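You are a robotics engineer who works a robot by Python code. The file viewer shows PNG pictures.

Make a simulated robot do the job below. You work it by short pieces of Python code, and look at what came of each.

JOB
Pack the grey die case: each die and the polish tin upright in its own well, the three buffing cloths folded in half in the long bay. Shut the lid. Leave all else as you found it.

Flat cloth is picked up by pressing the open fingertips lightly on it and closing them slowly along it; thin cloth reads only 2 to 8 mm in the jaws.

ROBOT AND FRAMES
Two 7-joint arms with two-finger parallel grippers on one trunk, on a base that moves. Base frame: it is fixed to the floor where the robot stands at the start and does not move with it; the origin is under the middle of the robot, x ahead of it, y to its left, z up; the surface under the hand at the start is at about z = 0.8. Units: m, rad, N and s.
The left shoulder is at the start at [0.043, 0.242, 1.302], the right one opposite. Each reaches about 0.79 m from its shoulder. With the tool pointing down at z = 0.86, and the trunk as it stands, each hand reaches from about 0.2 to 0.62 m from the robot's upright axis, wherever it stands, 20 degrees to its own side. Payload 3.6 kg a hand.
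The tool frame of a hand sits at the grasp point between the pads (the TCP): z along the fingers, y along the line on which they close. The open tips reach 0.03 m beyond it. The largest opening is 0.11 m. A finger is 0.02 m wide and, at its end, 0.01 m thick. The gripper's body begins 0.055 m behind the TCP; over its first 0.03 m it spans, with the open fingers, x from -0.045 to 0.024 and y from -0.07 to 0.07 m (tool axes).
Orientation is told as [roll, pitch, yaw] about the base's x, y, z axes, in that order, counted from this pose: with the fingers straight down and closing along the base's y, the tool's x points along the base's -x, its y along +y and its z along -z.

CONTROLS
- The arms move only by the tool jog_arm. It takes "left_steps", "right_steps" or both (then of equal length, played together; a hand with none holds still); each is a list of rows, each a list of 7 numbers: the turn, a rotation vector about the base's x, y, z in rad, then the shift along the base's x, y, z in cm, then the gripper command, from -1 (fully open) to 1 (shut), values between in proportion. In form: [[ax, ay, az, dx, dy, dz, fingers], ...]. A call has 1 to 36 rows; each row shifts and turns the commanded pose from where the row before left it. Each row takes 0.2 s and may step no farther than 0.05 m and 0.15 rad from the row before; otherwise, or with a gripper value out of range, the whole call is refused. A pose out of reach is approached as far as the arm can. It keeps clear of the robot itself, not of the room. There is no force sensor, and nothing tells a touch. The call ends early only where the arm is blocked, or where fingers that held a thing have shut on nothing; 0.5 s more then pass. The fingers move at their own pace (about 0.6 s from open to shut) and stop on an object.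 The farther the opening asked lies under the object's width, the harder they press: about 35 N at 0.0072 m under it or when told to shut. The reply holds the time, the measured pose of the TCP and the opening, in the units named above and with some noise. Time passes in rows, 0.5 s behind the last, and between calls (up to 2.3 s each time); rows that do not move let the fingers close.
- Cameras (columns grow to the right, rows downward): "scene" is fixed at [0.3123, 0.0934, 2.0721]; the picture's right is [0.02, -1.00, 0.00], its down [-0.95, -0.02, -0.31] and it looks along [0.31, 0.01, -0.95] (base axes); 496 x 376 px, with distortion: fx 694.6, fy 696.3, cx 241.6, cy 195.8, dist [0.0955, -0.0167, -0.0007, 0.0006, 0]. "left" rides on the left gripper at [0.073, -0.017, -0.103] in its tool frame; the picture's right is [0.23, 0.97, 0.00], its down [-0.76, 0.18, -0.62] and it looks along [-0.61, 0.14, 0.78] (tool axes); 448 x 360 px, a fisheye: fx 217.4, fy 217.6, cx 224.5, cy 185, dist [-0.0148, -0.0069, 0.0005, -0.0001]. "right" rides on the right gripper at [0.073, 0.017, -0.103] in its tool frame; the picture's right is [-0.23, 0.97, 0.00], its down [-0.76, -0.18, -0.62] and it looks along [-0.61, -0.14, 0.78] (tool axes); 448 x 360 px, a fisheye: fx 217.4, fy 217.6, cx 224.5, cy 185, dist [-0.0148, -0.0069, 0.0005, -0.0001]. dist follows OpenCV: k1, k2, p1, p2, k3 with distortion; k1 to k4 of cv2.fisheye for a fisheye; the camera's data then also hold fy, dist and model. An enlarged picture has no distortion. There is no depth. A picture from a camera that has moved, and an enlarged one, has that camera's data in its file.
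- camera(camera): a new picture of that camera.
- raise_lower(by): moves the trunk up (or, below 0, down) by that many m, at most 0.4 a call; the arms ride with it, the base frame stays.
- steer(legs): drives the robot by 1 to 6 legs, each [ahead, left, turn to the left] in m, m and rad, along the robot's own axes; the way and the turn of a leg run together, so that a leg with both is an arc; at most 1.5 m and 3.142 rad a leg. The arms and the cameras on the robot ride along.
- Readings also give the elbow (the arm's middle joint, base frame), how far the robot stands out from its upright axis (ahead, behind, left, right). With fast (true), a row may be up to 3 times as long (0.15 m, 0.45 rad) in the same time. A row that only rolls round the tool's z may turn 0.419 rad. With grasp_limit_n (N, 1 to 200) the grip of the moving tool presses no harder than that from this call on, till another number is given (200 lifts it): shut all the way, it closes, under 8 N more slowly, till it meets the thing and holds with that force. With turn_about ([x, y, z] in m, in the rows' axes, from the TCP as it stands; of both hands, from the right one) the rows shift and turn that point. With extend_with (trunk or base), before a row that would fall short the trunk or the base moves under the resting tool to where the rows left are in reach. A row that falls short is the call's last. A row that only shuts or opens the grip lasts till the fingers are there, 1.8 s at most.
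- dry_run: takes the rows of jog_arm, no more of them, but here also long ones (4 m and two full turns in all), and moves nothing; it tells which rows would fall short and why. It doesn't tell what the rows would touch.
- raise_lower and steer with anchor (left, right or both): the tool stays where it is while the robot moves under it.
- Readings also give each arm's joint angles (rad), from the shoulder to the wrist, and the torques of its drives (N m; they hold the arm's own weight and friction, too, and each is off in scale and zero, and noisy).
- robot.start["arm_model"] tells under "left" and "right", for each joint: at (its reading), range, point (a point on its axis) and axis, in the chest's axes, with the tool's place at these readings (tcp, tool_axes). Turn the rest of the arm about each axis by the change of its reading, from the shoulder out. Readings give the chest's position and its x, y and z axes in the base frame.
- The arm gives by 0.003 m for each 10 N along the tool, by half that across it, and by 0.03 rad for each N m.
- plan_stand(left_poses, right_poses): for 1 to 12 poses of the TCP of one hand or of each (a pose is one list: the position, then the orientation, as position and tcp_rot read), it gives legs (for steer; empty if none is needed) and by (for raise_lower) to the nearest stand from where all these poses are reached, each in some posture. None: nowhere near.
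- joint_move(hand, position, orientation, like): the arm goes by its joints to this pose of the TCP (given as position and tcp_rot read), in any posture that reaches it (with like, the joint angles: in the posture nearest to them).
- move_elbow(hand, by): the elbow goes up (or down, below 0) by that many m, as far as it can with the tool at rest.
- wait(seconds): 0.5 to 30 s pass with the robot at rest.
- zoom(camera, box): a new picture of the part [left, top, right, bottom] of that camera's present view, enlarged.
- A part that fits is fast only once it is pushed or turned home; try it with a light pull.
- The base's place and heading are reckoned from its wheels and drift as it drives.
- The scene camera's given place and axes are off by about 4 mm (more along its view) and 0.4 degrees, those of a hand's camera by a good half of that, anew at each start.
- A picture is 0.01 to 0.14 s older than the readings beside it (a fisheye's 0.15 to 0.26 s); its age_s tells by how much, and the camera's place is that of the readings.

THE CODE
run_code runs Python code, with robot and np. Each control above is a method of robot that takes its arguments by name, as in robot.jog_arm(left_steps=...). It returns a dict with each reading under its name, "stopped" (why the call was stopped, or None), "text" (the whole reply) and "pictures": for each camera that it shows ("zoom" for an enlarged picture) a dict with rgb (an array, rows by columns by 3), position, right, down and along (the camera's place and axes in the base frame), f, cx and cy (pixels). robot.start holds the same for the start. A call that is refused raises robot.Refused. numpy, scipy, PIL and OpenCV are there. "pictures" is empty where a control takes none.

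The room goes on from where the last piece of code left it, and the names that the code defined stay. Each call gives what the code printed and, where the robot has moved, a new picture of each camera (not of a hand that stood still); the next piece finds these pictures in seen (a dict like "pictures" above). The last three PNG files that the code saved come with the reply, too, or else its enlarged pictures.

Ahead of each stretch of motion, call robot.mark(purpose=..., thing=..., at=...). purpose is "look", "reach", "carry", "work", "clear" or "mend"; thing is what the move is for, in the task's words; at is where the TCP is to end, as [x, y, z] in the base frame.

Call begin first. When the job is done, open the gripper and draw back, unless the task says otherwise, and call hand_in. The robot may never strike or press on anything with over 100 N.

Request:
begin()

```text
The code runs in /workdir/runs/start0.
time_s: 0.0
left_position: [0.5111, 0.2545, 1.0352]
left_tcp_rot: [-0.002, 0.009, 0.002]
left_finger_gap: 0.1099
left_joint angles: [0.878, -0.41, 0.565, 1.52, 1.187, 2.747, 1.401]
left_joint torques: [13.38, -0.94, -3.15, 5.14, -0.09, -0.12, 0.16]
left_elbow: [0.2719, 0.1322, 1.119]
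right_position: [0.4646, -0.1673, 1.0724]
right_tcp_rot: [-0.007, 0.005, 0.003]
right_finger_gap: 0.1099
right_joint angles: [1.681, 0.644, -1.758, 1.745, -2.077, 1.7, -2.566]
right_joint torques: [22.23, -0.77, 10.84, 1.16, -0.05, 0.0, 0.06]
right_elbow: [0.3099, -0.4061, 1.309]
trunk travel left (down, up): [-0.416, 0.347]
robot x, y, heading: [0.0028, 0.0008, -0.001]
stands out: [0.56, 0.27, 0.33, 0.47]
chest position: [0.0234, 0.0001, 1.3027]
chest axes: [[0.9979, 0.0, -0.0641], [0.0, 1.0, 0.0001], [0.0641, -0.0001, 0.9979]]
at 0 s; pictures: scene, right, left
```

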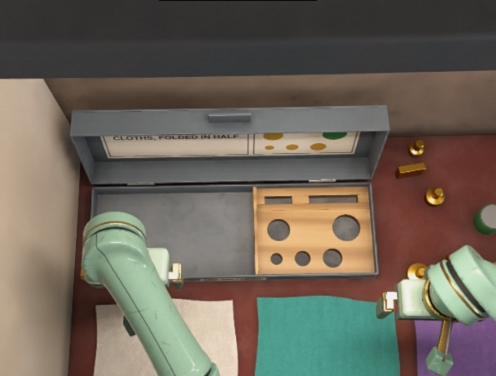

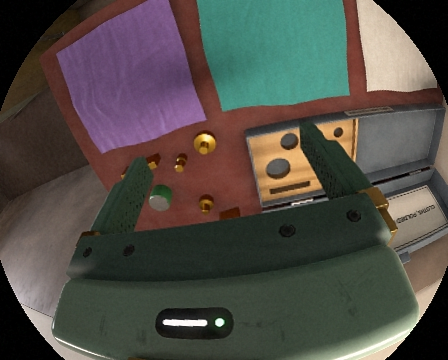

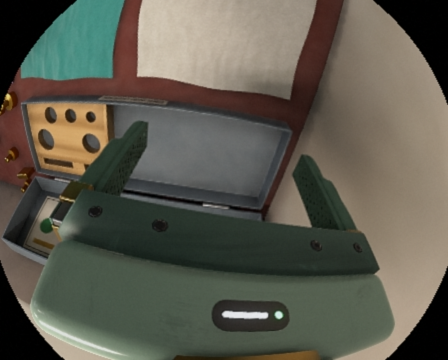

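```python
import numpy as np, cv2, json
from PIL import Image
print(robot.start.keys())
for k,v in robot.start.items():
    if k not in('pictures','text'): print(k, v)
for c,p in robot.start['pictures'].items():
    print(c,{k:(v if k!='rgb' else v.shape) for k,v in p.items()})
r=robot.zoom(camera='scene',box=[240,90,400,290])
print({k:(v if k!='rgb' else v.shape) for k,v in r['pictures']['zoom'].items()})
r=robot.zoom(camera='scene',box=[376,120,496,300])
r=robot.zoom(camera='scene',box=[60,90,270,290])
```

```text
dict_keys(['stopped', 'text', 'time_s', 'left_position', 'left_tcp_rot', 'left_finger_gap', 'left_joint angles', 'left_joint torques', 'left_elbow', 'right_position', 'right_tcp_rot', 'right_finger_gap', 'right_joint angles', 'right_joint torques', 'right_elbow', 'trunk travel left (down, up)', 'robot x, y, heading', 'stands out', 'chest position', 'chest axes', 'pictures', 'arm_model'])
stopped None
time_s 0.0
left_position [0.5111, 0.2545, 1.0352]
left_tcp_rot [-0.002, 0.009, 0.002]
left_finger_gap 0.1099
left_joint angles [0.878, -0.41, 0.565, 1.52, 1.187, 2.747, 1.401]
left_joint torques [13.38, -0.94, -3.15, 5.14, -0.09, -0.12, 0.16]
left_elbow [0.2719, 0.1322, 1.119]
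right_position [0.4646, -0.1673, 1.0724]
right_tcp_rot [-0.007, 0.005, 0.003]
right_finger_gap 0.1099
right_joint angles [1.681, 0.644, -1.758, 1.745, -2.077, 1.7, -2.566]
right_joint torques [22.23, -0.77, 10.84, 1.16, -0.05, 0.0, 0.06]
right_elbow [0.3099, -0.4061, 1.309]
trunk travel left (down, up) [-0.416, 0.347]
robot x, y, heading [0.0028, 0.0008, -0.001]
stands out [0.56, 0.27, 0.33, 0.47]
chest position [0.0234, 0.0001, 1.3027]
chest axes [[0.9979, 0.0, -0.0641], [0.0, 1.0, 0.0001], [0.0641, -0.0001, 0.9979]]
arm_model {'left': {'at': [0.87825, -0.40945, 0.56479, 1.51966, 1.18752, 2.7475, 1.40098], 'range': [[-1.15192, 2.96706], [-0.40143, 2.56563], [-2.56563, 2.56563], [0.03491, 2.51327], [-2.86234, 2.86234], [-2.86234, 2.86234], [-3.00197, 3.00197]], 'point': [[0.0193, 0.1738, 0.0002], [0.0193, 0.2418, 0.0002], [0.0854, 0.2045, -0.0546], [0.2602, 0.1319, -0.1674], [0.3477, 0.1629, -0.1406], [0.4923, 0.255, -0.0459], [0.4954, 0.2549, -0.1008]], 'axis': [[0.0, -1.0, 0.0001], [0.6381, 0.0, 0.7699], [-0.7063, 0.3981, 0.5854], [0.0827, -0.7749, 0.6267], [-0.7382, -0.4701, -0.4838], [-0.8802, -0.1465, 0.4515], [-0.0564, 0.0015, 0.9984]], 'slides': [False, False, False, False, False, False, False], 'tcp': [0.503, 0.2547, -0.2356], 'tool_axes': [[-0.9984, -0.001, -0.0564], [-0.001, 1.0, -0.0016], [0.0564, -0.0015, -0.9984]]}, 'right': {'at': [1.68128, 0.64333, -1.75685, 1.74603, -2.07781, 1.69978, -2.56494], 'range': [[-1.15192, 2.96706], [-0.40143, 2.56563], [-2.56563, 2.56563], [0.03491, 2.51327], [-2.86234, 2.86234], [-2.86234, 2.86234], [-3.00197, 3.00197]], 'point': [[0.0193, -0.1736, 0.0002], [0.0193, -0.2416, 0.0002], [0.0937, -0.2978, 0.0085], [0.2851, -0.4059, 0.0245], [0.3533, -0.3381, 0.0142], [0.443, -0.166, -0.0117], [0.4463, -0.1663, -0.0666]], 'axis': [[0.0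, -1.0, 0.0001], [0.1108, -0.0001, -0.9938], [0.7952, -0.5999, 0.0887], [0.0013, 0.148, 0.989], [0.4585, 0.8788, -0.1322], [-0.444, 0.7207, -0.5324], [0.0599, -0.0064, -0.9982]], 'slides': [False, False, False, False, False, False, False], 'tcp': [0.4544, -0.1672, -0.2013], 'tool_axes': [[-0.9982, -0.0042, -0.0599], [-0.0038, 1.0, -0.0067], [0.0599, -0.0064, -0.9982]]}}
scene {'position': array([0.3123, 0.0934, 2.0721]), 'right': array([ 0.0196, -0.9998,  0.    ]), 'down': array([-0.9511, -0.0186, -0.3084]), 'along': array([ 0.3083,  0.006 , -0.9513]), 'f': 694.6, 'cx': 241.6, 'cy': 195.8, 'fy': 696.3, 'dist': array([ 0.0955, -0.0167, -0.0007,  0.0006,  0.    ]), 'model': 'radial', 'age_s': 0.092, 'rgb': (376, 496, 3)}
right {'position': array([ 0.3919, -0.1502,  1.1758]), 'right': array([ 0.2242,  0.9745, -0.0067]), 'down': array([ 0.7646, -0.1716,  0.6212]), 'along': array([ 0.6043, -0.1443, -0.7836]), 'f': 217.4, 'cx': 224.5, 'cy': 185.0, 'fy': 217.6, 'dist': array([-0.0148, -0.0069,  0.0005, -0.0001]), 'model': 'fisheye', 'age_s': 0.216, 'rgb': (360, 448, 3)}
left {'position': array([0.4386, 0.2378, 1.1388]), 'right': array([-2.270e-01,  9.739e-01,  6.000e-04]), 'down': array([0.7663, 0.1782, 0.6173]), 'along': array([ 0.601 ,  0.1407, -0.7868]), 'f': 217.4, 'cx': 224.5, 'cy': 185.0, 'fy': 217.6, 'dist': array([-0.0148, -0.0069,  0.0005, -0.0001]), 'model': 'fisheye', 'age_s': 0.219, 'rgb': (360, 448, 3)}
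{'position': array([0.3123, 0.0934, 2.0721]), 'right': array([ 0.0196, -0.9998,  0.    ]), 'down': array([-0.9511, -0.0186, -0.3084]), 'along': array([ 0.3083,  0.006 , -0.9513]), 'f': 1308.6, 'cx': 101.0, 'cy': 198.3, 'age_s': 0.092, 'rgb': (375, 496, 3)}
at 0 s; pictures: 002_zoom.png, 003_zoom.png, 004_zoom.png
```

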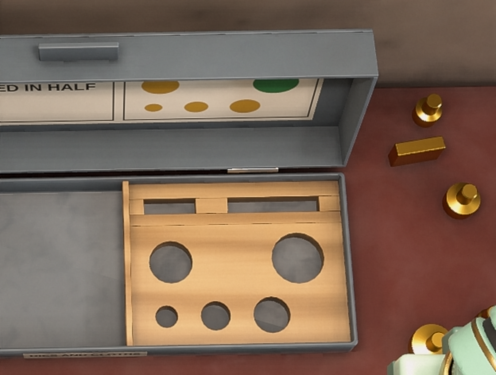

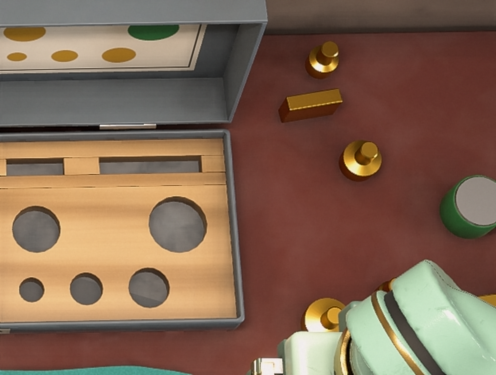

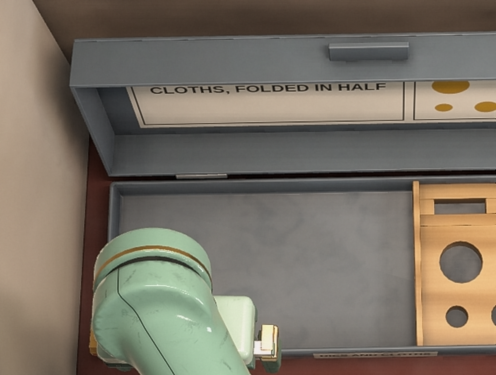

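```python
import inspect
def Z(cam,box,name=None,scale=2):
    r=robot.zoom(camera=cam,box=box); p=r['pictures']['zoom']
    if name:
        im=cv2.resize(p['rgb'],None,fx=scale,fy=scale,interpolation=cv2.INTER_CUBIC)
        Image.fromarray(im).save(name)
    return p
zr1=Z('right',[110,120,260,240],'a.png')
zr2=Z('right',[230,90,448,270],'b.png')
zr3=Z('right',[40,0,250,180],'c.png')
for p in (zr1,zr2,zr3): print({k:(v if k!='rgb' else v.shape) for k,v in p.items()})
```

```text
{'position': array([ 0.3919, -0.1502,  1.1758]), 'right': array([ 0.2242,  0.9745, -0.0067]), 'down': array([ 0.7646, -0.1716,  0.6212]), 'along': array([ 0.6043, -0.1443, -0.7836]), 'f': 576.5, 'cx': 349.8, 'cy': 240.0, 'age_s': 0.216, 'rgb': (448, 448, 3)}
{'position': array([ 0.3919, -0.1502,  1.1758]), 'right': array([ 0.2242,  0.9745, -0.0067]), 'down': array([ 0.7646, -0.1716,  0.6212]), 'along': array([ 0.6043, -0.1443, -0.7836]), 'f': 104.5, 'cx': 223.8, 'cy': 223.8, 'age_s': 0.216, 'rgb': (448, 448, 3)}
{'position': array([ 0.3919, -0.1502,  1.1758]), 'right': array([ 0.2242,  0.9745, -0.0067]), 'down': array([ 0.7646, -0.1716,  0.6212]), 'along': array([ 0.6043, -0.1443, -0.7836]), 'f': 194.2, 'cx': 416.2, 'cy': 416.2, 'age_s': 0.216, 'rgb': (448, 448, 3)}
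at 0 s; pictures: a.png, b.png, c.png
```

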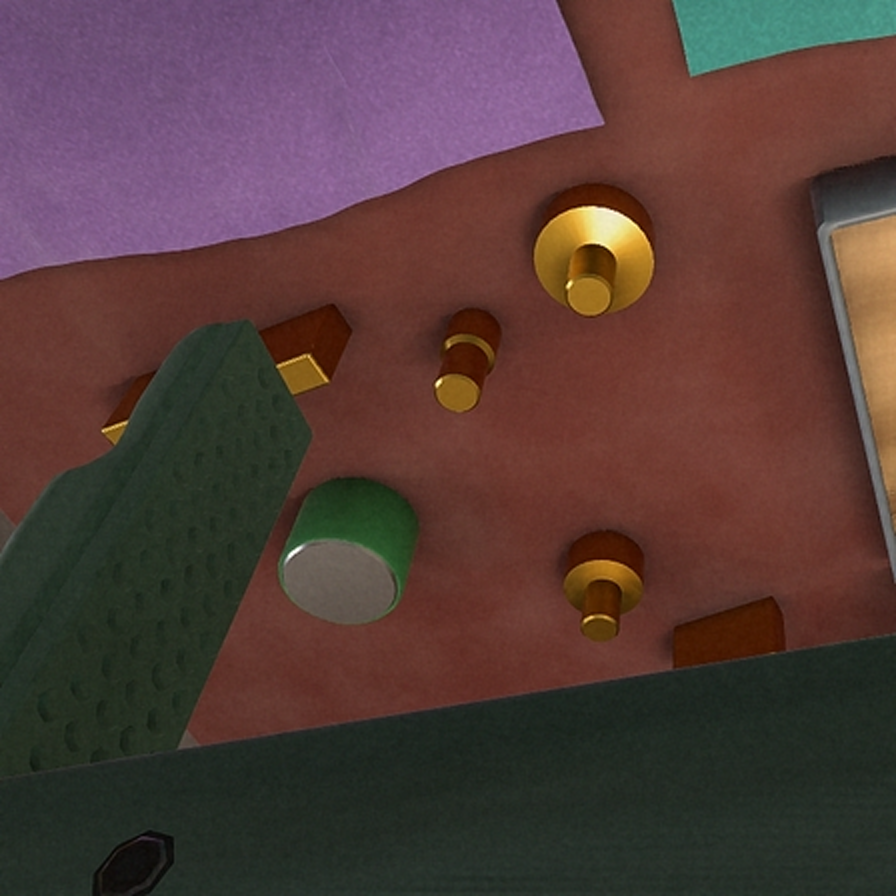

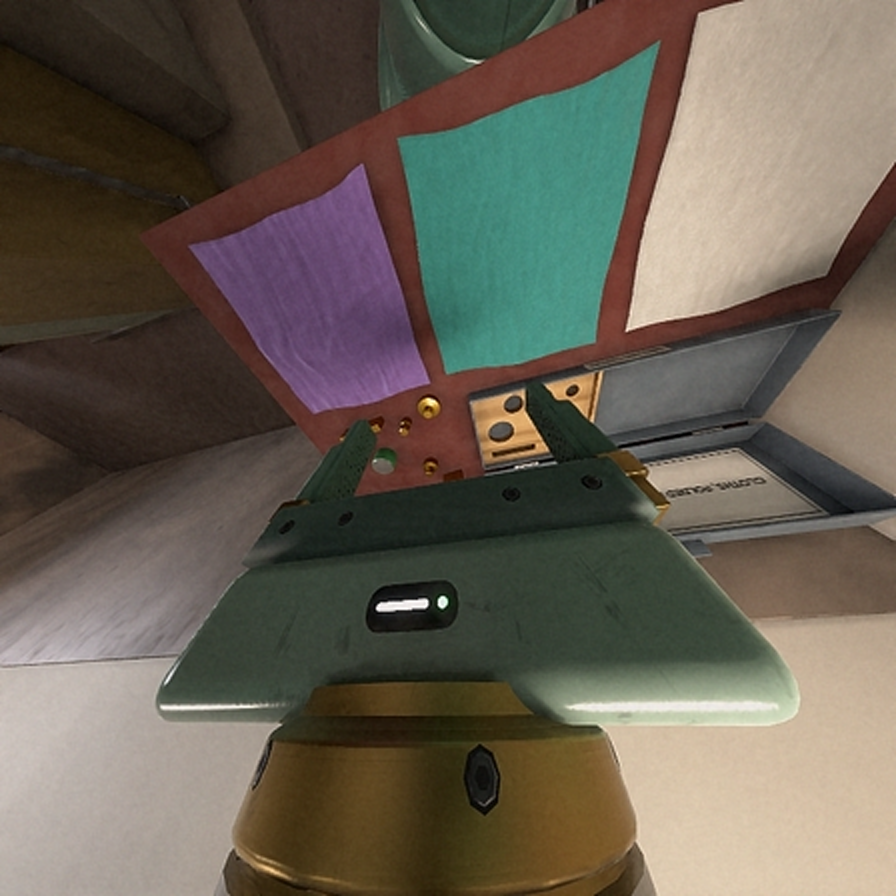

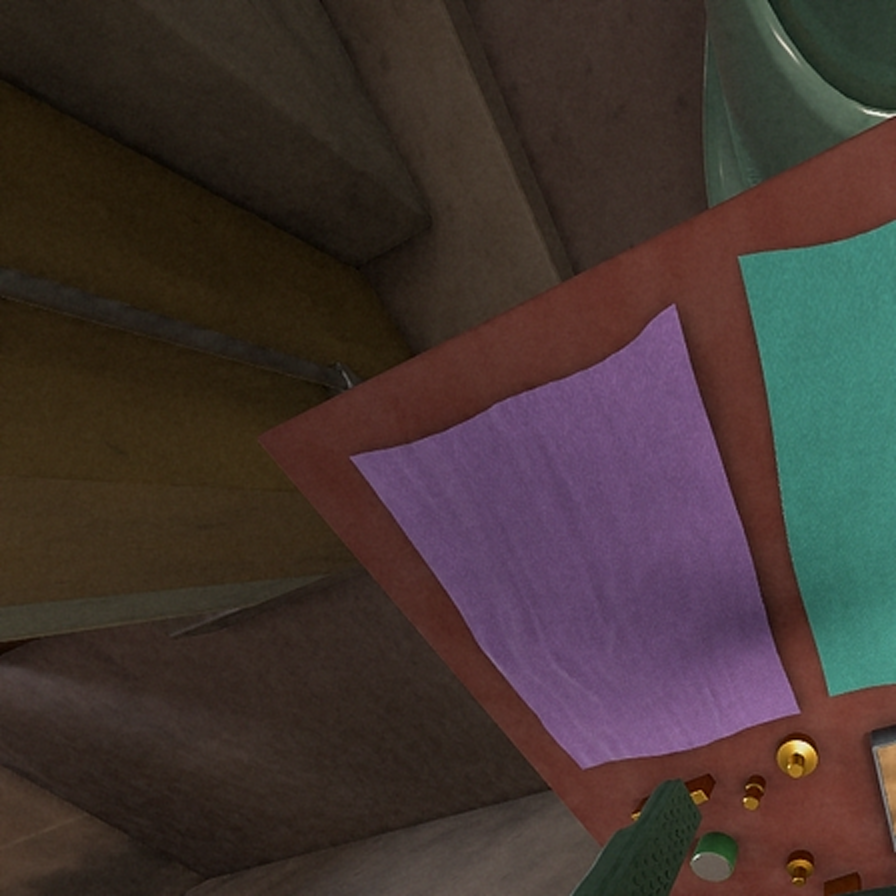

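```python
def proj(p,P):
    P=np.asarray(P,float); d=P-p['position']
    x=d@p['right']; y=d@p['down']; z=d@p['along']
    fy=p.get('fy',p['f']); m=p.get('model',None)
    if m=='fisheye':
        r=np.hypot(x,y); th=np.arctan2(r,z); k=p['dist']
        td=th*(1+k[0]*th**2+k[1]*th**4+k[2]*th**6+k[3]*th**8)
        s=td/np.maximum(r,1e-9); u=x*s; v=y*s
    else:
        u=x/z; v=y/z
        if m=='radial':
            k1,k2,p1,p2,k3=p['dist']; r2=u*u+v*v; g=1+k1*r2+k2*r2**2+k3*r2**3
            u,v=u*g+2*p1*u*v+p2*(r2+2*u*u), v*g+p1*(r2+2*v*v)+2*p2*u*v
        u=np.where(z>0,u,1e4)
    return np.stack([p['cx']+p['f']*u,p['cy']+fy*v],-1)
def ray(p,uv):
    uv=np.asarray(uv,float); fy=p.get('fy',p['f']); m=p.get('model',None)
    K=np.array([[p['f'],0,p['cx']],[0,fy,p['cy']],[0,0,1]])
    if m=='fisheye':
        a=(uv[0]-p['cx'])/p['f']; b=(uv[1]-p['cy'])/fy; td=np.hypot(a,b); th=td;k=p['dist']
        for i in range(20): th=td/(1+k[0]*th**2+k[1]*th**4+k[2]*th**6+k[3]*th**8)
        v=np.array([a/max(td,1e-9)*np.sin(th),b/max(td,1e-9)*np.sin(th),np.cos(th)])
    elif m=='radial':
        q=cv2.undistortPoints(uv.reshape(1,1,2),K,np.array(p['dist']))[0,0]; v=np.array([q[0],q[1],1])
    else: v=np.array([(uv[0]-p['cx'])/p['f'],(uv[1]-p['cy'])/fy,1])
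    d=v[0]*p['right']+v[1]*p['down']+v[2]*p['along']; return d/np.linalg.norm(d)
def onz(p,uv,z):
    d=ray(p,uv); return p['position']+d*(z-p['position'][2])/d[2]
def tri(*obs):
    A=np.zeros((3,3));b=np.zeros(3)
    for p,uv in obs:
        d=ray(p,uv); M=np.eye(3)-np.outer(d,d); A+=M; b+=M@p['position']
    X=np.linalg.solve(A,b)
    res=[float(np.linalg.norm(np.cross(X-p['position'],ray(p,uv)))) for p,uv in obs]
    return X.round(4),np.round(res,4)
def ortho(p,z,xr,yr,res=0.001,grid=0.05,name=None,lab=True):
    xs=np.arange(xr[1],xr[0],-res); ys=np.arange(yr[1],yr[0],-res)
    X,Y=np.meshgrid(xs,ys,indexing='ij'); P=np.stack([X,Y,np.full_like(X,z)],-1)
    uv=proj(p,P).astype(np.float32)
    im=cv2.remap(p['rgb'],uv[...,0],uv[...,1],cv2.INTER_CUBIC)
    raw=im.copy()
    if grid:
        ov=im.copy()
        for x in np.arange(np.ceil(xr[0]/grid)*grid,xr[1],grid):
            r=int(round((xr[1]-x)/res)); cv2.line(ov,(0,r),(im.shape[1],r),(255,255,255),1)
        for y in np.arange(np.ceil(yr[0]/grid)*grid,yr[1],grid):
            c=int(round((yr[1]-y)/res)); cv2.line(ov,(c,0),(c,im.shape[0]),(255,255,255),1)
        im=cv2.addWeighted(im,0.72,ov,0.28,0)
        for x in np.arange(np.ceil(xr[0]/grid)*grid,xr[1],grid):
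            r=int(round((xr[1]-x)/res)); cv2.putText(im,'%.2f'%x,(0,r-2),0,0.4,(255,255,0),1)
        for y in np.arange(np.ceil(yr[0]/grid)*grid,yr[1],grid):
            c=int(round((yr[1]-y)/res)); cv2.putText(im,'%.2f'%y,(c-14,12),0,0.4,(0,255,255),1)
    if name: Image.fromarray(im).save(name)
    return im if lab else raw
S0=robot.start['pictures']
ortho(S0['scene'],0.8,(0.15,0.9),(-0.55,0.55),name='a.png')
ortho(S0['right'],0.8,(0.15,0.9),(-0.55,0.55),name='b.png')
ortho(S0['left'],0.8,(0.15,0.9),(-0.55,0.55),name='c.png');
```

```text
at 0 s; pictures: a.png, b.png, c.png
```

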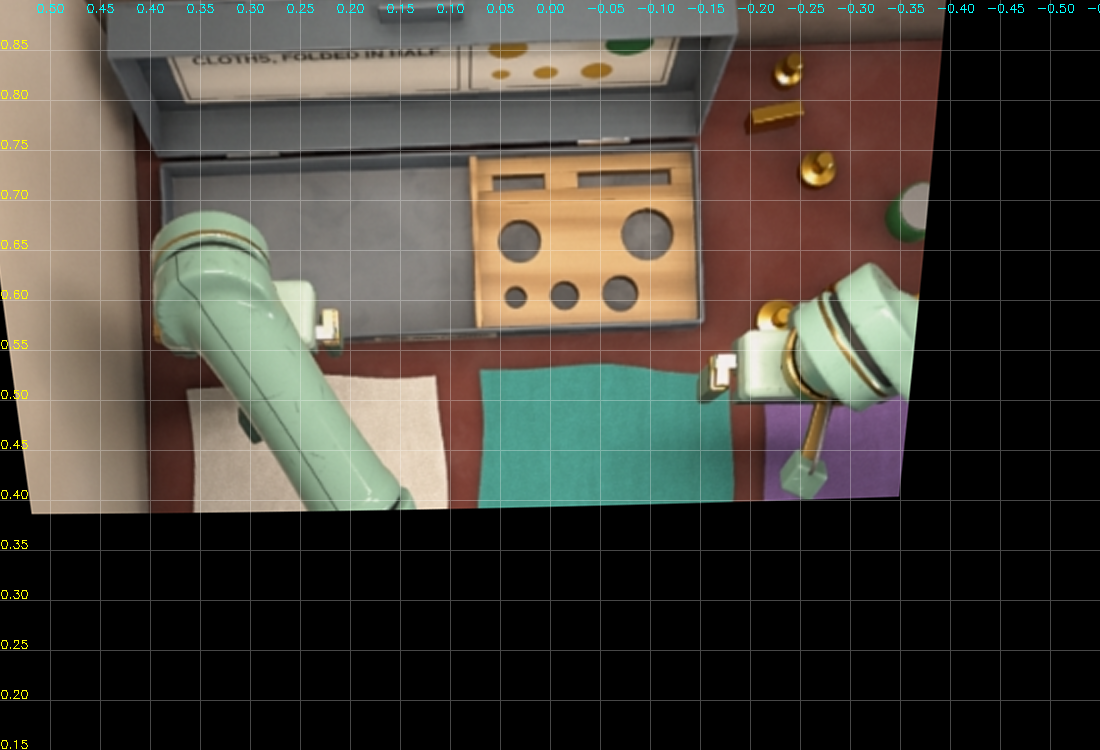

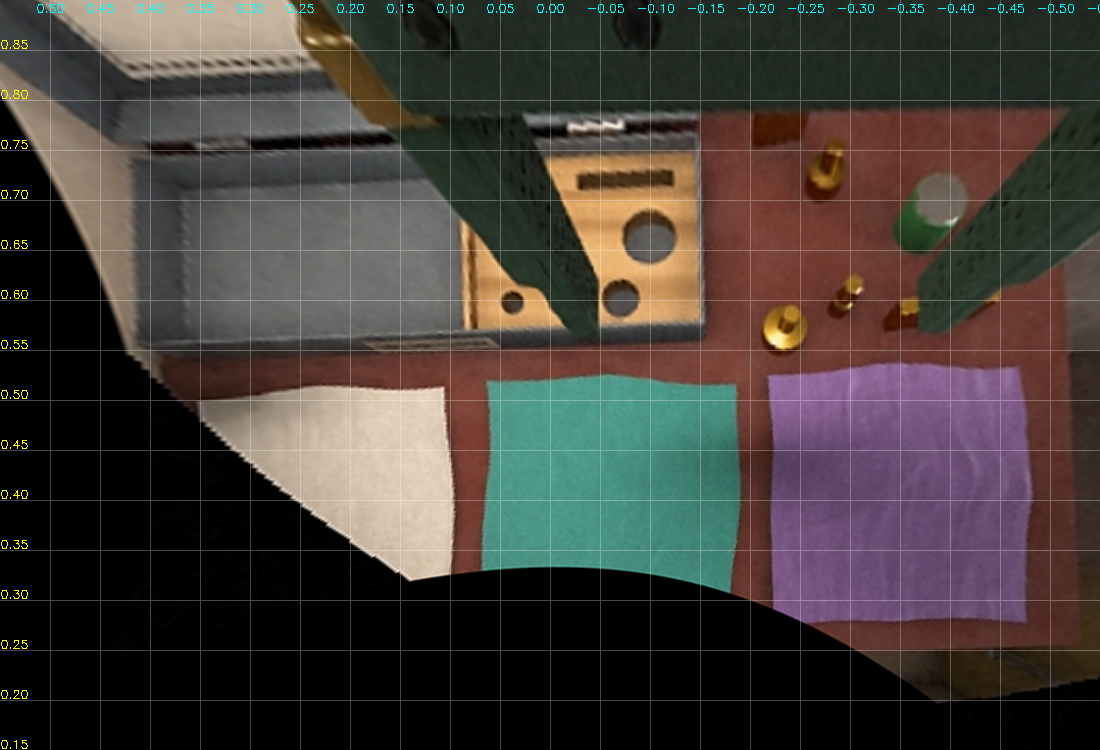

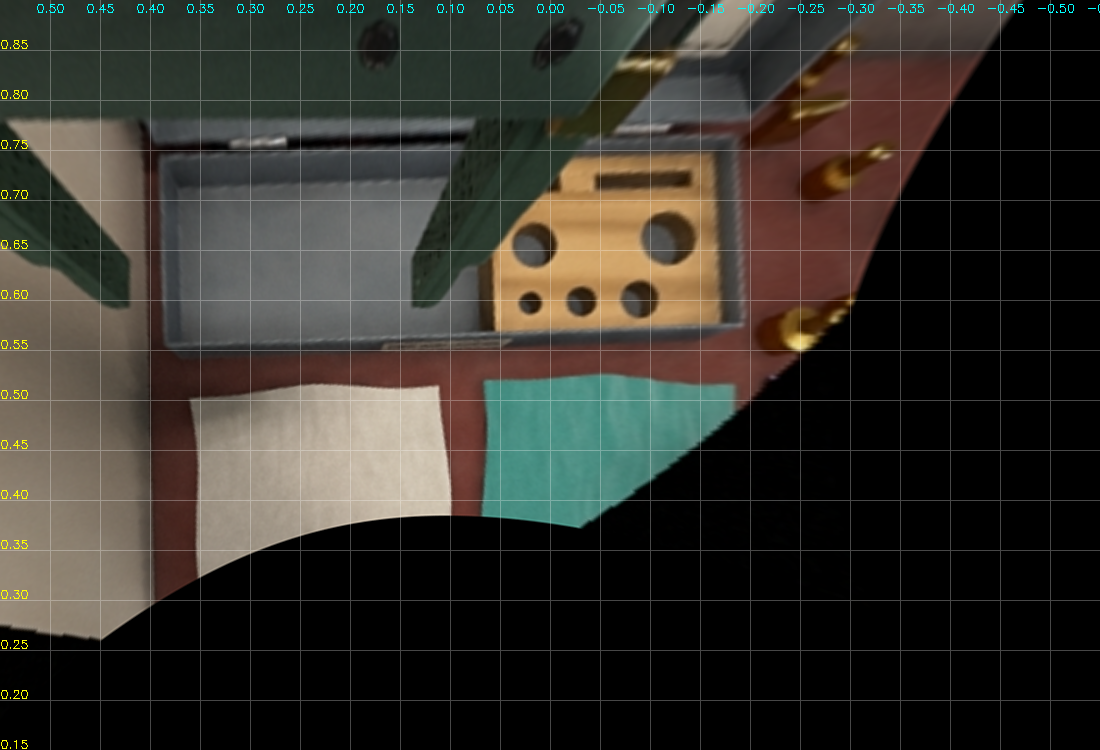

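```python
wl=Z('left',[0,0,448,360],'a.png')
wr=Z('right',[0,0,448,360],'b.png')
for p in (wl,wr): print({k:(v if k!='rgb' else v.shape) for k,v in p.items()})
ortho(wr,0.8,(0.05,0.9),(-0.65,0.55),name='c.png');
```

```text
{'position': array([0.4386, 0.2378, 1.1388]), 'right': array([-2.270e-01,  9.739e-01,  6.000e-04]), 'down': array([0.7663, 0.1782, 0.6173]), 'along': array([ 0.601 ,  0.1407, -0.7868]), 'f': 104.5, 'cx': 223.8, 'cy': 223.8, 'age_s': 0.219, 'rgb': (448, 448, 3)}
{'position': array([ 0.3919, -0.1502,  1.1758]), 'right': array([ 0.2242,  0.9745, -0.0067]), 'down': array([ 0.7646, -0.1716,  0.6212]), 'along': array([ 0.6043, -0.1443, -0.7836]), 'f': 104.5, 'cx': 223.8, 'cy': 223.8, 'age_s': 0.216, 'rgb': (448, 448, 3)}
at 0 s; pictures: a.png, b.png, c.png
```

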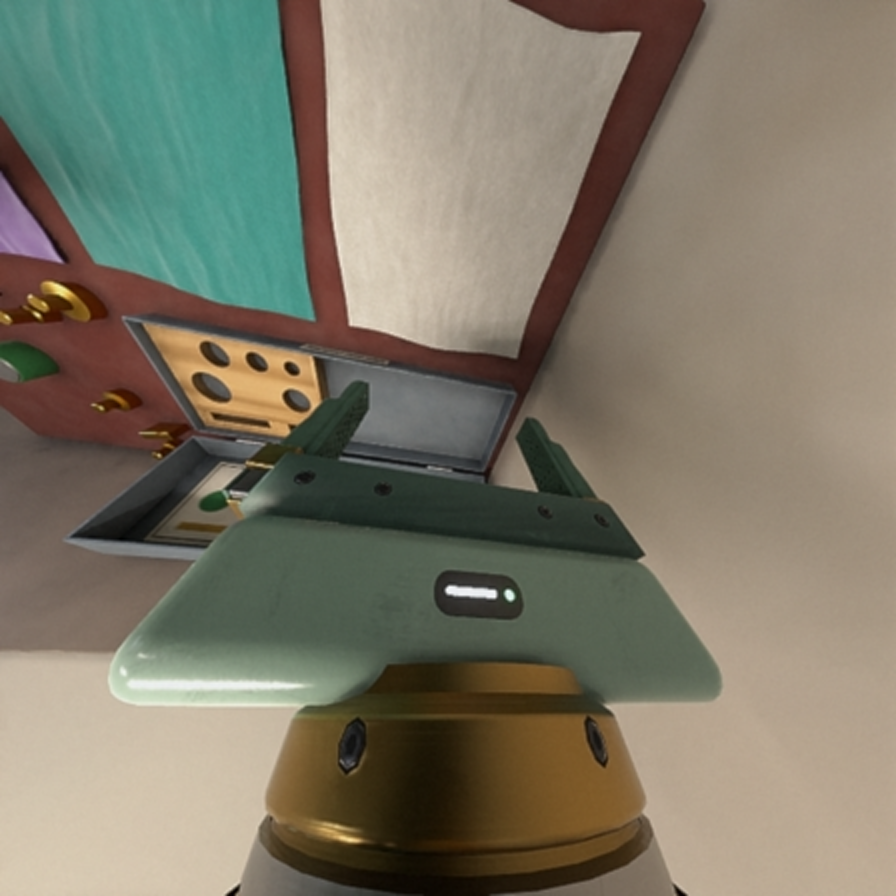

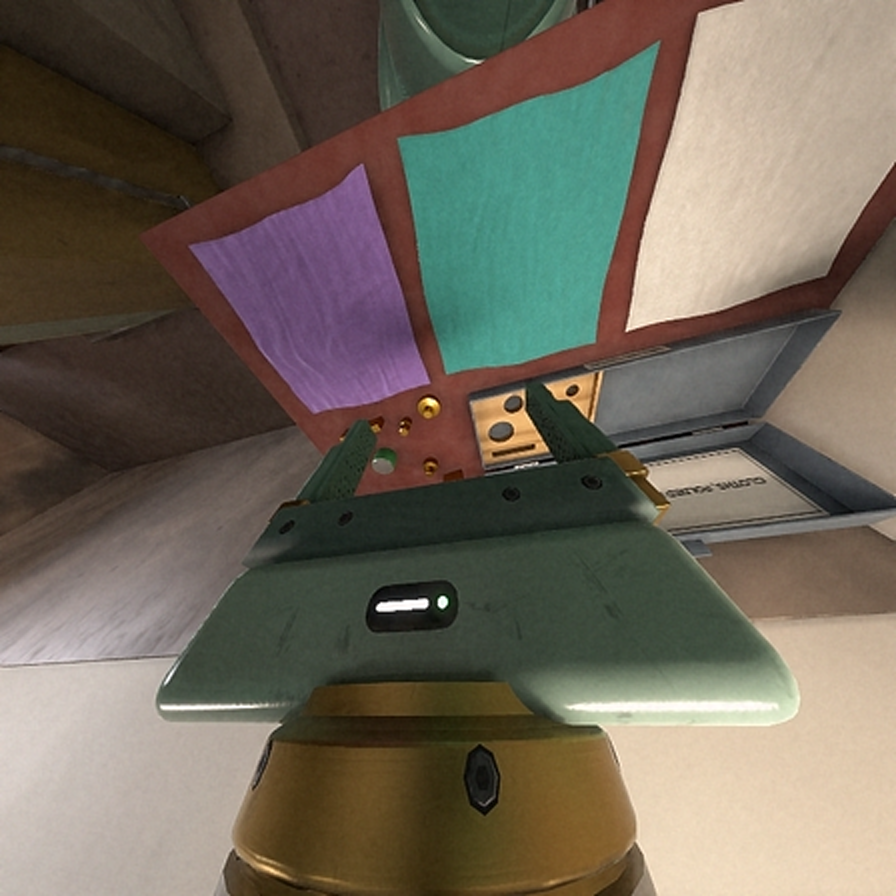

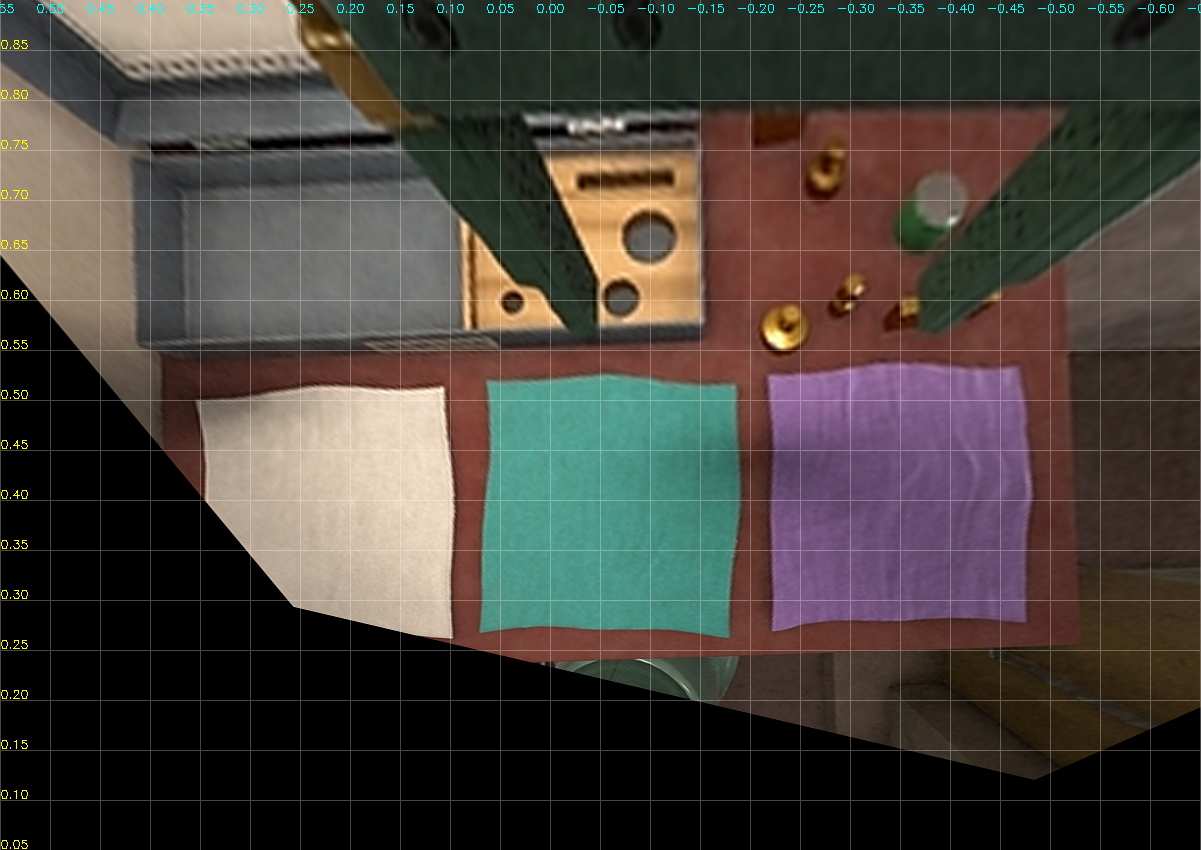

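```python
def ZP(cam,P,half,ref=None):
    ref=ref or robot.camera(camera=cam)['pictures'][cam]
    uv=proj(ref,np.array(P,float)); H,W=ref['rgb'].shape[:2]
    hx,hy=(half,half*H/W) if cam=='scene' else (half,half)
    box=[max(0,uv[0]-hx),max(0,uv[1]-hy),min(W,uv[0]+hx),min(H,uv[1]+hy)]
    return robot.zoom(camera=cam,box=[float(b) for b in box])['pictures']['zoom']
def show(p,name,scale=2,ticks=True,pts=None,lines=None):
    im=cv2.resize(p['rgb'],None,fx=scale,fy=scale,interpolation=cv2.INTER_CUBIC)
    if pts is not None:
        for P in pts:
            uv=(proj(p,np.array(P,float))+0.5)*scale-0.5
            if np.all(np.abs(uv)<1e4): cv2.drawMarker(im,(int(round(uv[0])),int(round(uv[1]))),(0,255,255),cv2.MARKER_CROSS,10,1)
    if lines is not None:
        for L in lines:
            uv=(proj(p,np.array(L,float))+0.5)*scale-0.5
            if np.all(np.abs(uv)<1e4): cv2.polylines(im,[np.round(uv*16).astype(np.int32)],False,(0,255,255),1,cv2.LINE_AA,4)
    if name: Image.fromarray(im).save(name)
    return im
def U(u,v,scale=2): return ((u+0.5)/scale-0.5,(v+0.5)/scale-0.5)
sA=ZP('scene',[0.66,-0.04,0.83],80,S0['scene']); show(sA,'a.png')
rA=ZP('right',[0.66,-0.04,0.83],65,S0['right']); show(rA,'b.png')
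lA=ZP('left',[0.70,-0.04,0.86],75,S0['left']); show(lA,'c.png');
```

```text
at 0 s; pictures: a.png, b.png, c.png
```

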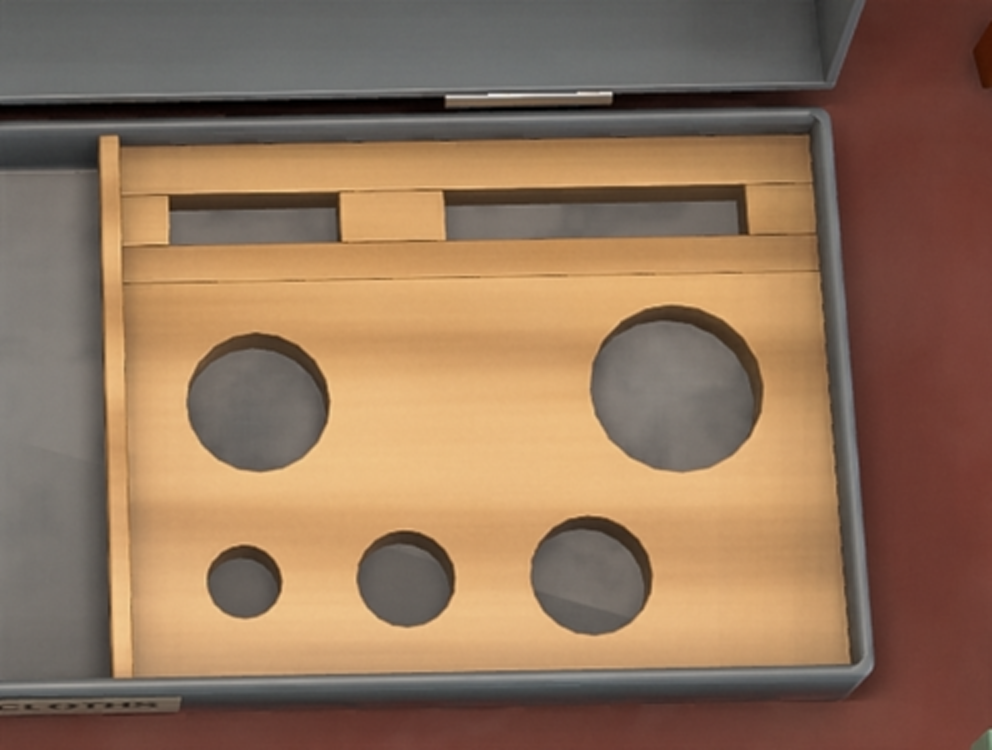

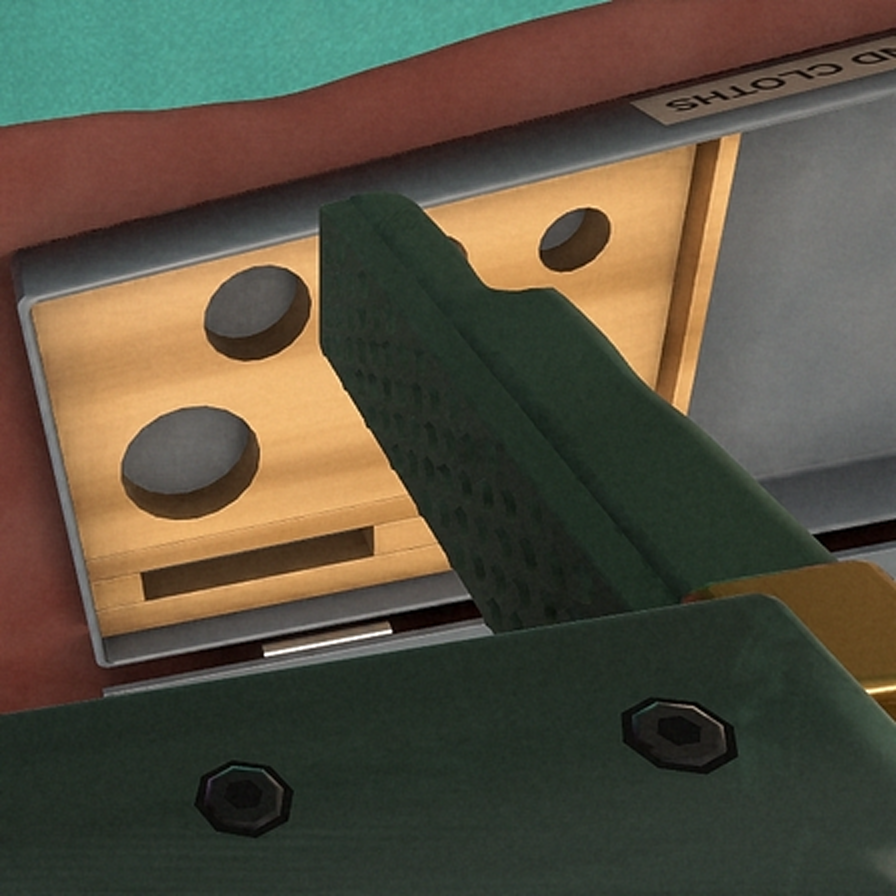

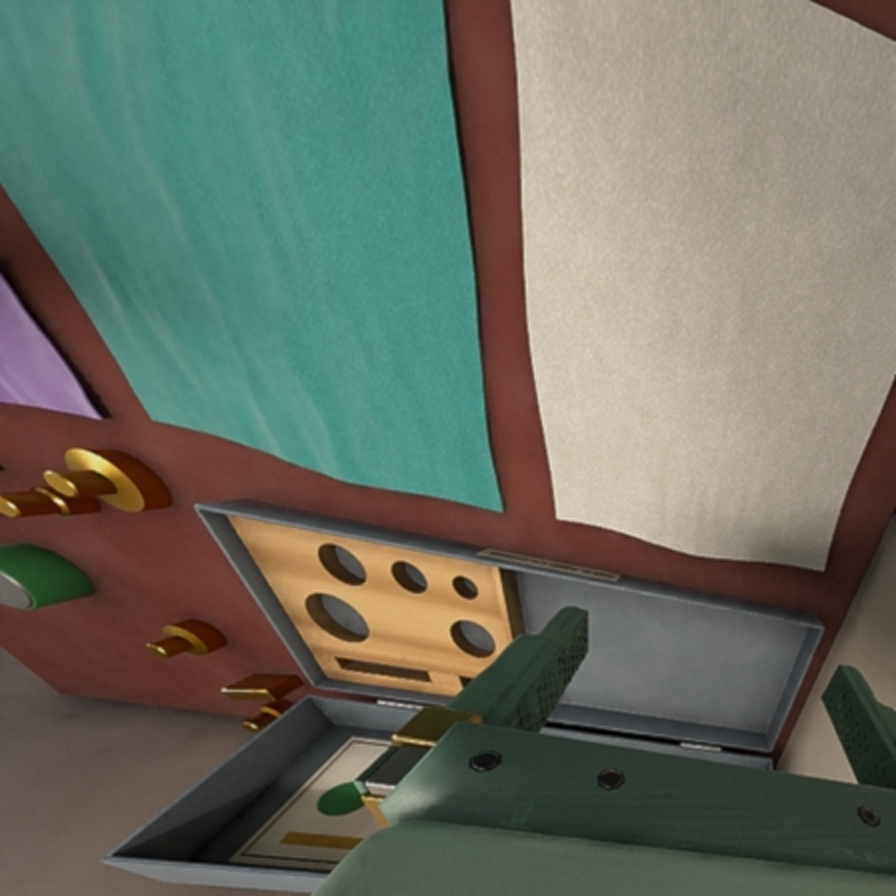

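```python
print('teal corner',tri((lA,U(503,513)),(wr,U(597,345))))
print('teal corner2',tri((lA,U(149,419)),(wr,U(445,374))))
print('white corner',tri((lA,U(555,519)),(wr,U(626,331))))
for nm,s,r,l in [('w_tin',(676,388),(190,462),(337,616)),('w3',(591,575),(257,312),(341,563)),('w1',(244,581),(574,239),(465,587)),
                 ('caseFR top',(872,668),(22,302),(196,507)),('caseBR top',(829,112),(100,667),(316,692))]:
    print(nm,'rl',tri((rA,U(*r)),(lA,U(*l))),'all',tri((sA,U(*s)),(rA,U(*r)),(lA,U(*l))))
sB=ZP('scene',[0.78,-0.08,0.95],80,S0['scene']); show(sB,'a.png')
sC=ZP('scene',[0.76,-0.27,0.82],50,S0['scene']); show(sC,'b.png')
sD=ZP('scene',[0.78,0.24,0.93],110,S0['scene']); show(sD,'c.png');
```

```text
teal corner (array([0.5226, 0.0671, 0.8007]), array([0.0017, 0.0017]))
teal corner2 (array([ 0.5163, -0.187 ,  0.799 ]), array([0.0005, 0.0005]))
white corner (array([0.5151, 0.1103, 0.7968]), array([0.001, 0.001]))
w_tin rl (array([ 0.6499, -0.0999,  0.8169]), array([0.0011, 0.0011])) all (array([ 0.6549, -0.0987,  0.8147]), array([0.0072, 0.0018, 0.0056]))
w3 rl (array([ 0.5921, -0.0729,  0.8175]), array([0.0007, 0.0007])) all (array([ 0.5963, -0.0715,  0.816 ]), array([0.0071, 0.0024, 0.005 ]))
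w1 rl (array([0.5897, 0.0308, 0.8161]), array([0.0002, 0.0002])) all (array([0.5936, 0.0323, 0.8144]), array([0.0062, 0.0025, 0.0042]))
caseFR top rl (array([ 0.5639, -0.1516,  0.8317]), array([0.0001, 0.0001])) all (array([ 0.5673, -0.1504,  0.8309]), array([0.0064, 0.0028, 0.0038]))
caseBR top rl (array([ 0.742 , -0.1463,  0.8301]), array([0.002, 0.002])) all (array([ 0.7434, -0.1449,  0.8296]), array([0.0034, 0.003 , 0.0023]))
at 0 s; pictures: a.png, b.png, c.png
```

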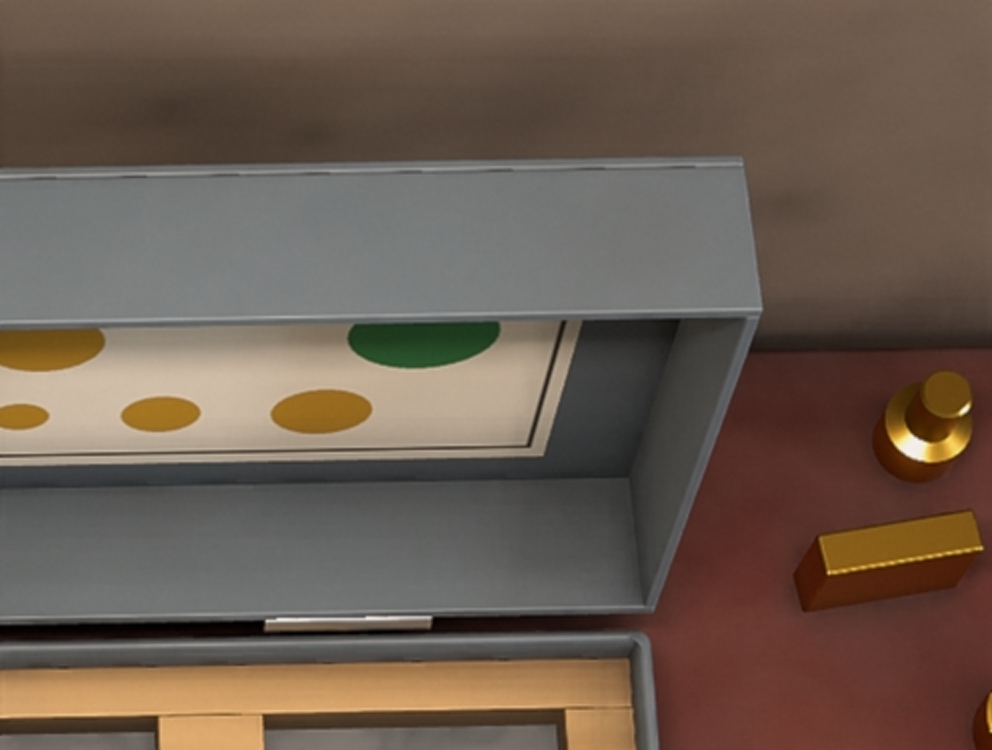

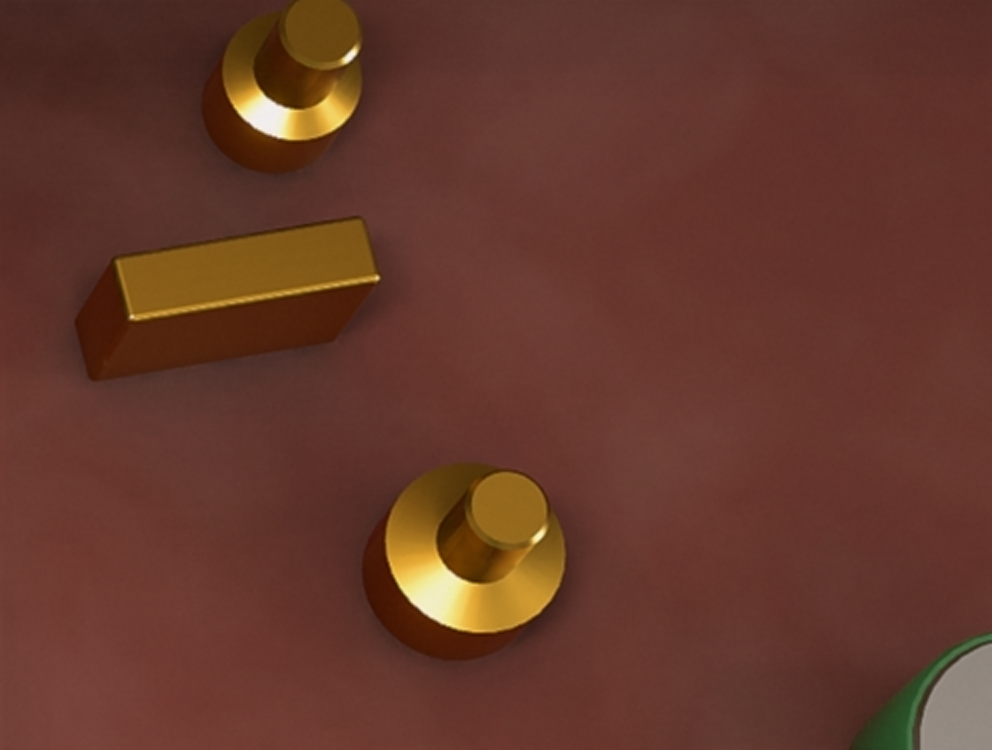

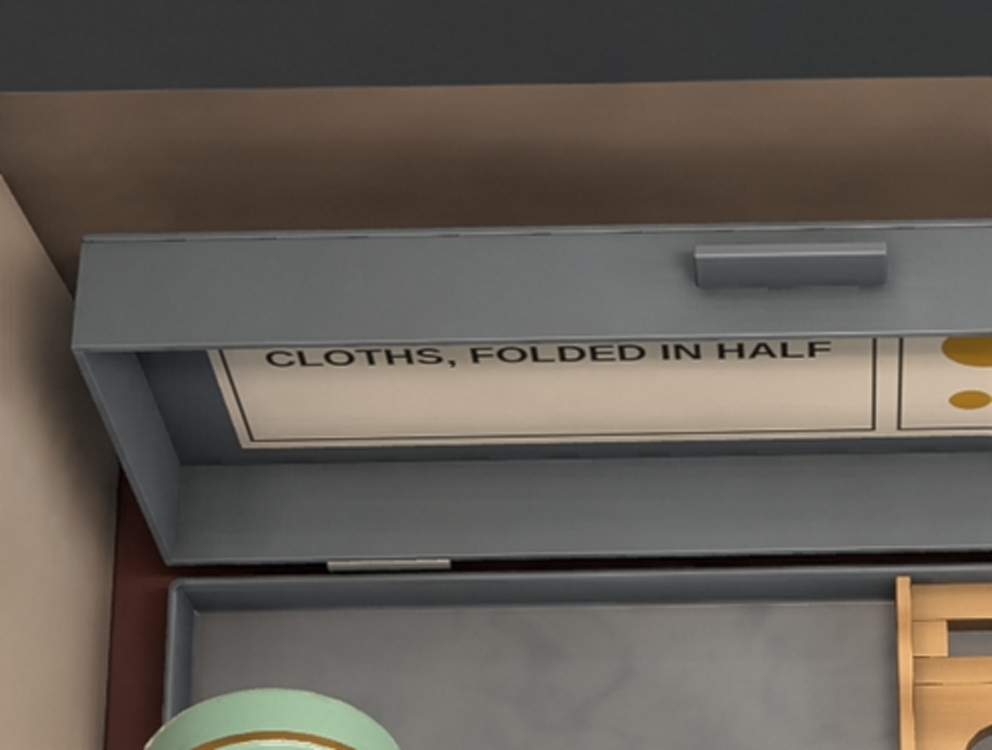

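```python
from scipy.spatial.transform import Rotation as Rot
from scipy.optimize import least_squares
pairs=[]
for nm,s,r,l in [('w_tin',(676,388),(190,462),(337,616)),('w3',(591,575),(257,312),(341,563)),('w1',(244,581),(574,239),(465,587)),
                 ('caseFR top',(872,668),(22,302),(196,507))]:
    pairs.append((tri((rA,U(*r)),(lA,U(*l)))[0],U(*s)))
def adj(p,w):
    R=Rot.from_rotvec(w).as_matrix(); q=dict(p)
    for k in('right','down','along'): q[k]=R@p[k]
    return q
f=lambda w: np.concatenate([proj(adj(sA,w),P)-np.array(uv) for P,uv in pairs]+[w*30])
sol=least_squares(f,np.zeros(3)); wS=sol.x; print(np.degrees(wS),sol.fun.round(1))
def SC(p): return adj(p,wS)
def onx(p,uv,x):
    d=ray(p,uv); return p['position']+d*(x-p['position'][0])/d[0]
def ony(p,uv,y):
    d=ray(p,uv); return p['position']+d*(y-p['position'][1])/d[1]
np.set_printoptions(precision=4,suppress=True,linewidth=160)
print('lid rim top right',tri((SC(sB),U(761,314)),(lA,U(104,859))))
print('lid rim bottom right',tri((SC(sB),U(655,610)),(lA,U(310,696))))
print('lid back top right',ony(SC(sB),U(742,157),-0.146))
print('lid inner bottom',tri((SC(sB),U(629,478)),(lA,U(333,727))))
print('wall/table',onz(SC(sB),U(900,348),0.8))
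print('brown top R',onx(wr,U(100,660),0.85),onx(wr,U(850,614),0.85),'L',onx(wl,U(50,651),0.85))
print('dark edge',onx(SC(sD),U(500,85),0.85))
print('left wall',onz(SC(sD),U(110,700),0.8),onz(wl,U(704,4),0.8),onz(wl,U(560,315),0.8))
print('die2 top',tri((SC(sC),U(321,32)),(lA,U(250,724))))
print('die3 top',tri((SC(sC),U(508,509)),(zr1,U(599,626))), tri((SC(sC),U(508,509)),(lA,U(156,650))))
print('die4 top',tri((zr1,U(588,295)),(lA,U(60,482))))
print('die1 top',tri((zr1,U(456,392)),(lA,U(6,503))))
print('short bar',tri((SC(sC),U(131,319)),(lA,U(263,688))), onz(SC(sC),U(93,379),0.8),onz(SC(sC),U(335,341),0.8),onz(SC(sC),U(77,321),0.8))
```

```text
[-0.15275342  0.40688617 -0.24463223] [ 0.6  1.1  0.7  0.8 -0.5 -0.4 -0.7 -1.5 -0.1  0.2 -0.1]
lid rim top right (array([ 0.7651, -0.1438,  1.0123]), array([0.002, 0.002]))
lid rim bottom right (array([ 0.7415, -0.1463,  0.839 ]), array([0.0018, 0.0018]))
lid back top right [ 0.8172 -0.146   0.9945]
lid inner bottom (array([ 0.7832, -0.1394,  0.8415]), array([0.0021, 0.0021]))
wall/table [ 0.8428 -0.2363  0.8   ]
brown top R [ 0.85   -1.0342  1.1109] [0.85   0.2943 1.0912] L [ 0.85   -0.119   1.0951]
dark edge [0.85   0.2267 1.0204]
left wall [0.6735 0.4048 0.8   ] [0.2278 0.392  0.8   ] [0.4361 0.3954 0.8   ]
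die2 top (array([ 0.812 , -0.2414,  0.8343]), array([0.0012, 0.0012]))
die3 top (array([ 0.715 , -0.2687,  0.8415]), array([0.0007, 0.0007])) (array([ 0.716 , -0.2692,  0.8375]), array([0.0003, 0.0003]))
die4 top (array([ 0.5663, -0.2308,  0.8384]), array([0.0011, 0.0011]))
die1 top (array([ 0.5938, -0.2878,  0.8363]), array([0.0016, 0.0016]))
short bar (array([ 0.7542, -0.2031,  0.8295]), array([0.0016, 0.0016])) [ 0.7538 -0.2014  0.8   ] [ 0.7624 -0.2489  0.8   ] [ 0.7657 -0.1989  0.8   ]
at 0 s; pictures: none, as the robot has not moved
```

```python
p=robot.zoom(camera='scene',box=[0,0,496,376])['pictures']['zoom']
print({k:(v if k!='rgb' else v.shape) for k,v in p.items()})
im=np.clip(p['rgb'][:130].astype(float)*3,0,255).astype(np.uint8)
Image.fromarray(cv2.resize(im,None,fx=2,fy=2)).save('a.png')
def ps(**k):
    r=robot.plan_stand(**k); return r['text'] if isinstance(r,dict) else r
print(ps(right_poses=[[0.812,-0.241,0.86,0,0,0]]))
print(ps(right_poses=[[0.812,-0.241,0.86,0,0,0],[0.59,0.03,0.86,0,0,0],[0.71,0.03,0.86,0,0,0],[0.59,-0.38,0.86,0,0,0]]))
print(ps(right_poses=[[0.566,-0.23,0.86,0,0,0],[0.65,0.03,0.86,0,0,0]]))
print(ps(right_poses=[[0.812,-0.241,0.86,0,-0.5,0]]))
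print(robot.dry_run(right_steps=[[0,0,0,34.7,-7.4,-21,-1]])['text'])
```

```text
{'position': array([0.3123, 0.0934, 2.0721]), 'right': array([ 0.0196, -0.9998,  0.    ]), 'down': array([-0.9511, -0.0186, -0.3084]), 'along': array([ 0.3083,  0.006 , -0.9513]), 'f': 700.0, 'cx': 241.9, 'cy': 195.0, 'age_s': 0.092, 'rgb': (375, 496, 3)}
legs: [[0.15, 0.0, 0.0], [0.0, 0.0, 1.047]]
by: -0.1
legs: [[0.15, 0.0, 0.0], [0.0, 0.0, 0.524]]
by: -0.1
legs: [[0.075, 0.0, 0.0], [0.0, 0.0, 0.262]]
by: -0.2
legs: [[0.15, 0.0, 0.0], [0.0, 0.0, 0.262]]
by: -0.1
right hand would fall short: row 1 (row 1: joint 7 at its end (1 is at the shoulder); short by 0.258 m and 0.0 rad; no clear posture reaches the last pose from here; it does with the base 0.2 m ahead and 0.0 to the left and the trunk moved by -0.15; with extend_with the robot looks for a place from which the rows are in reach)
at 0 s; pictures: scene, a.png
```

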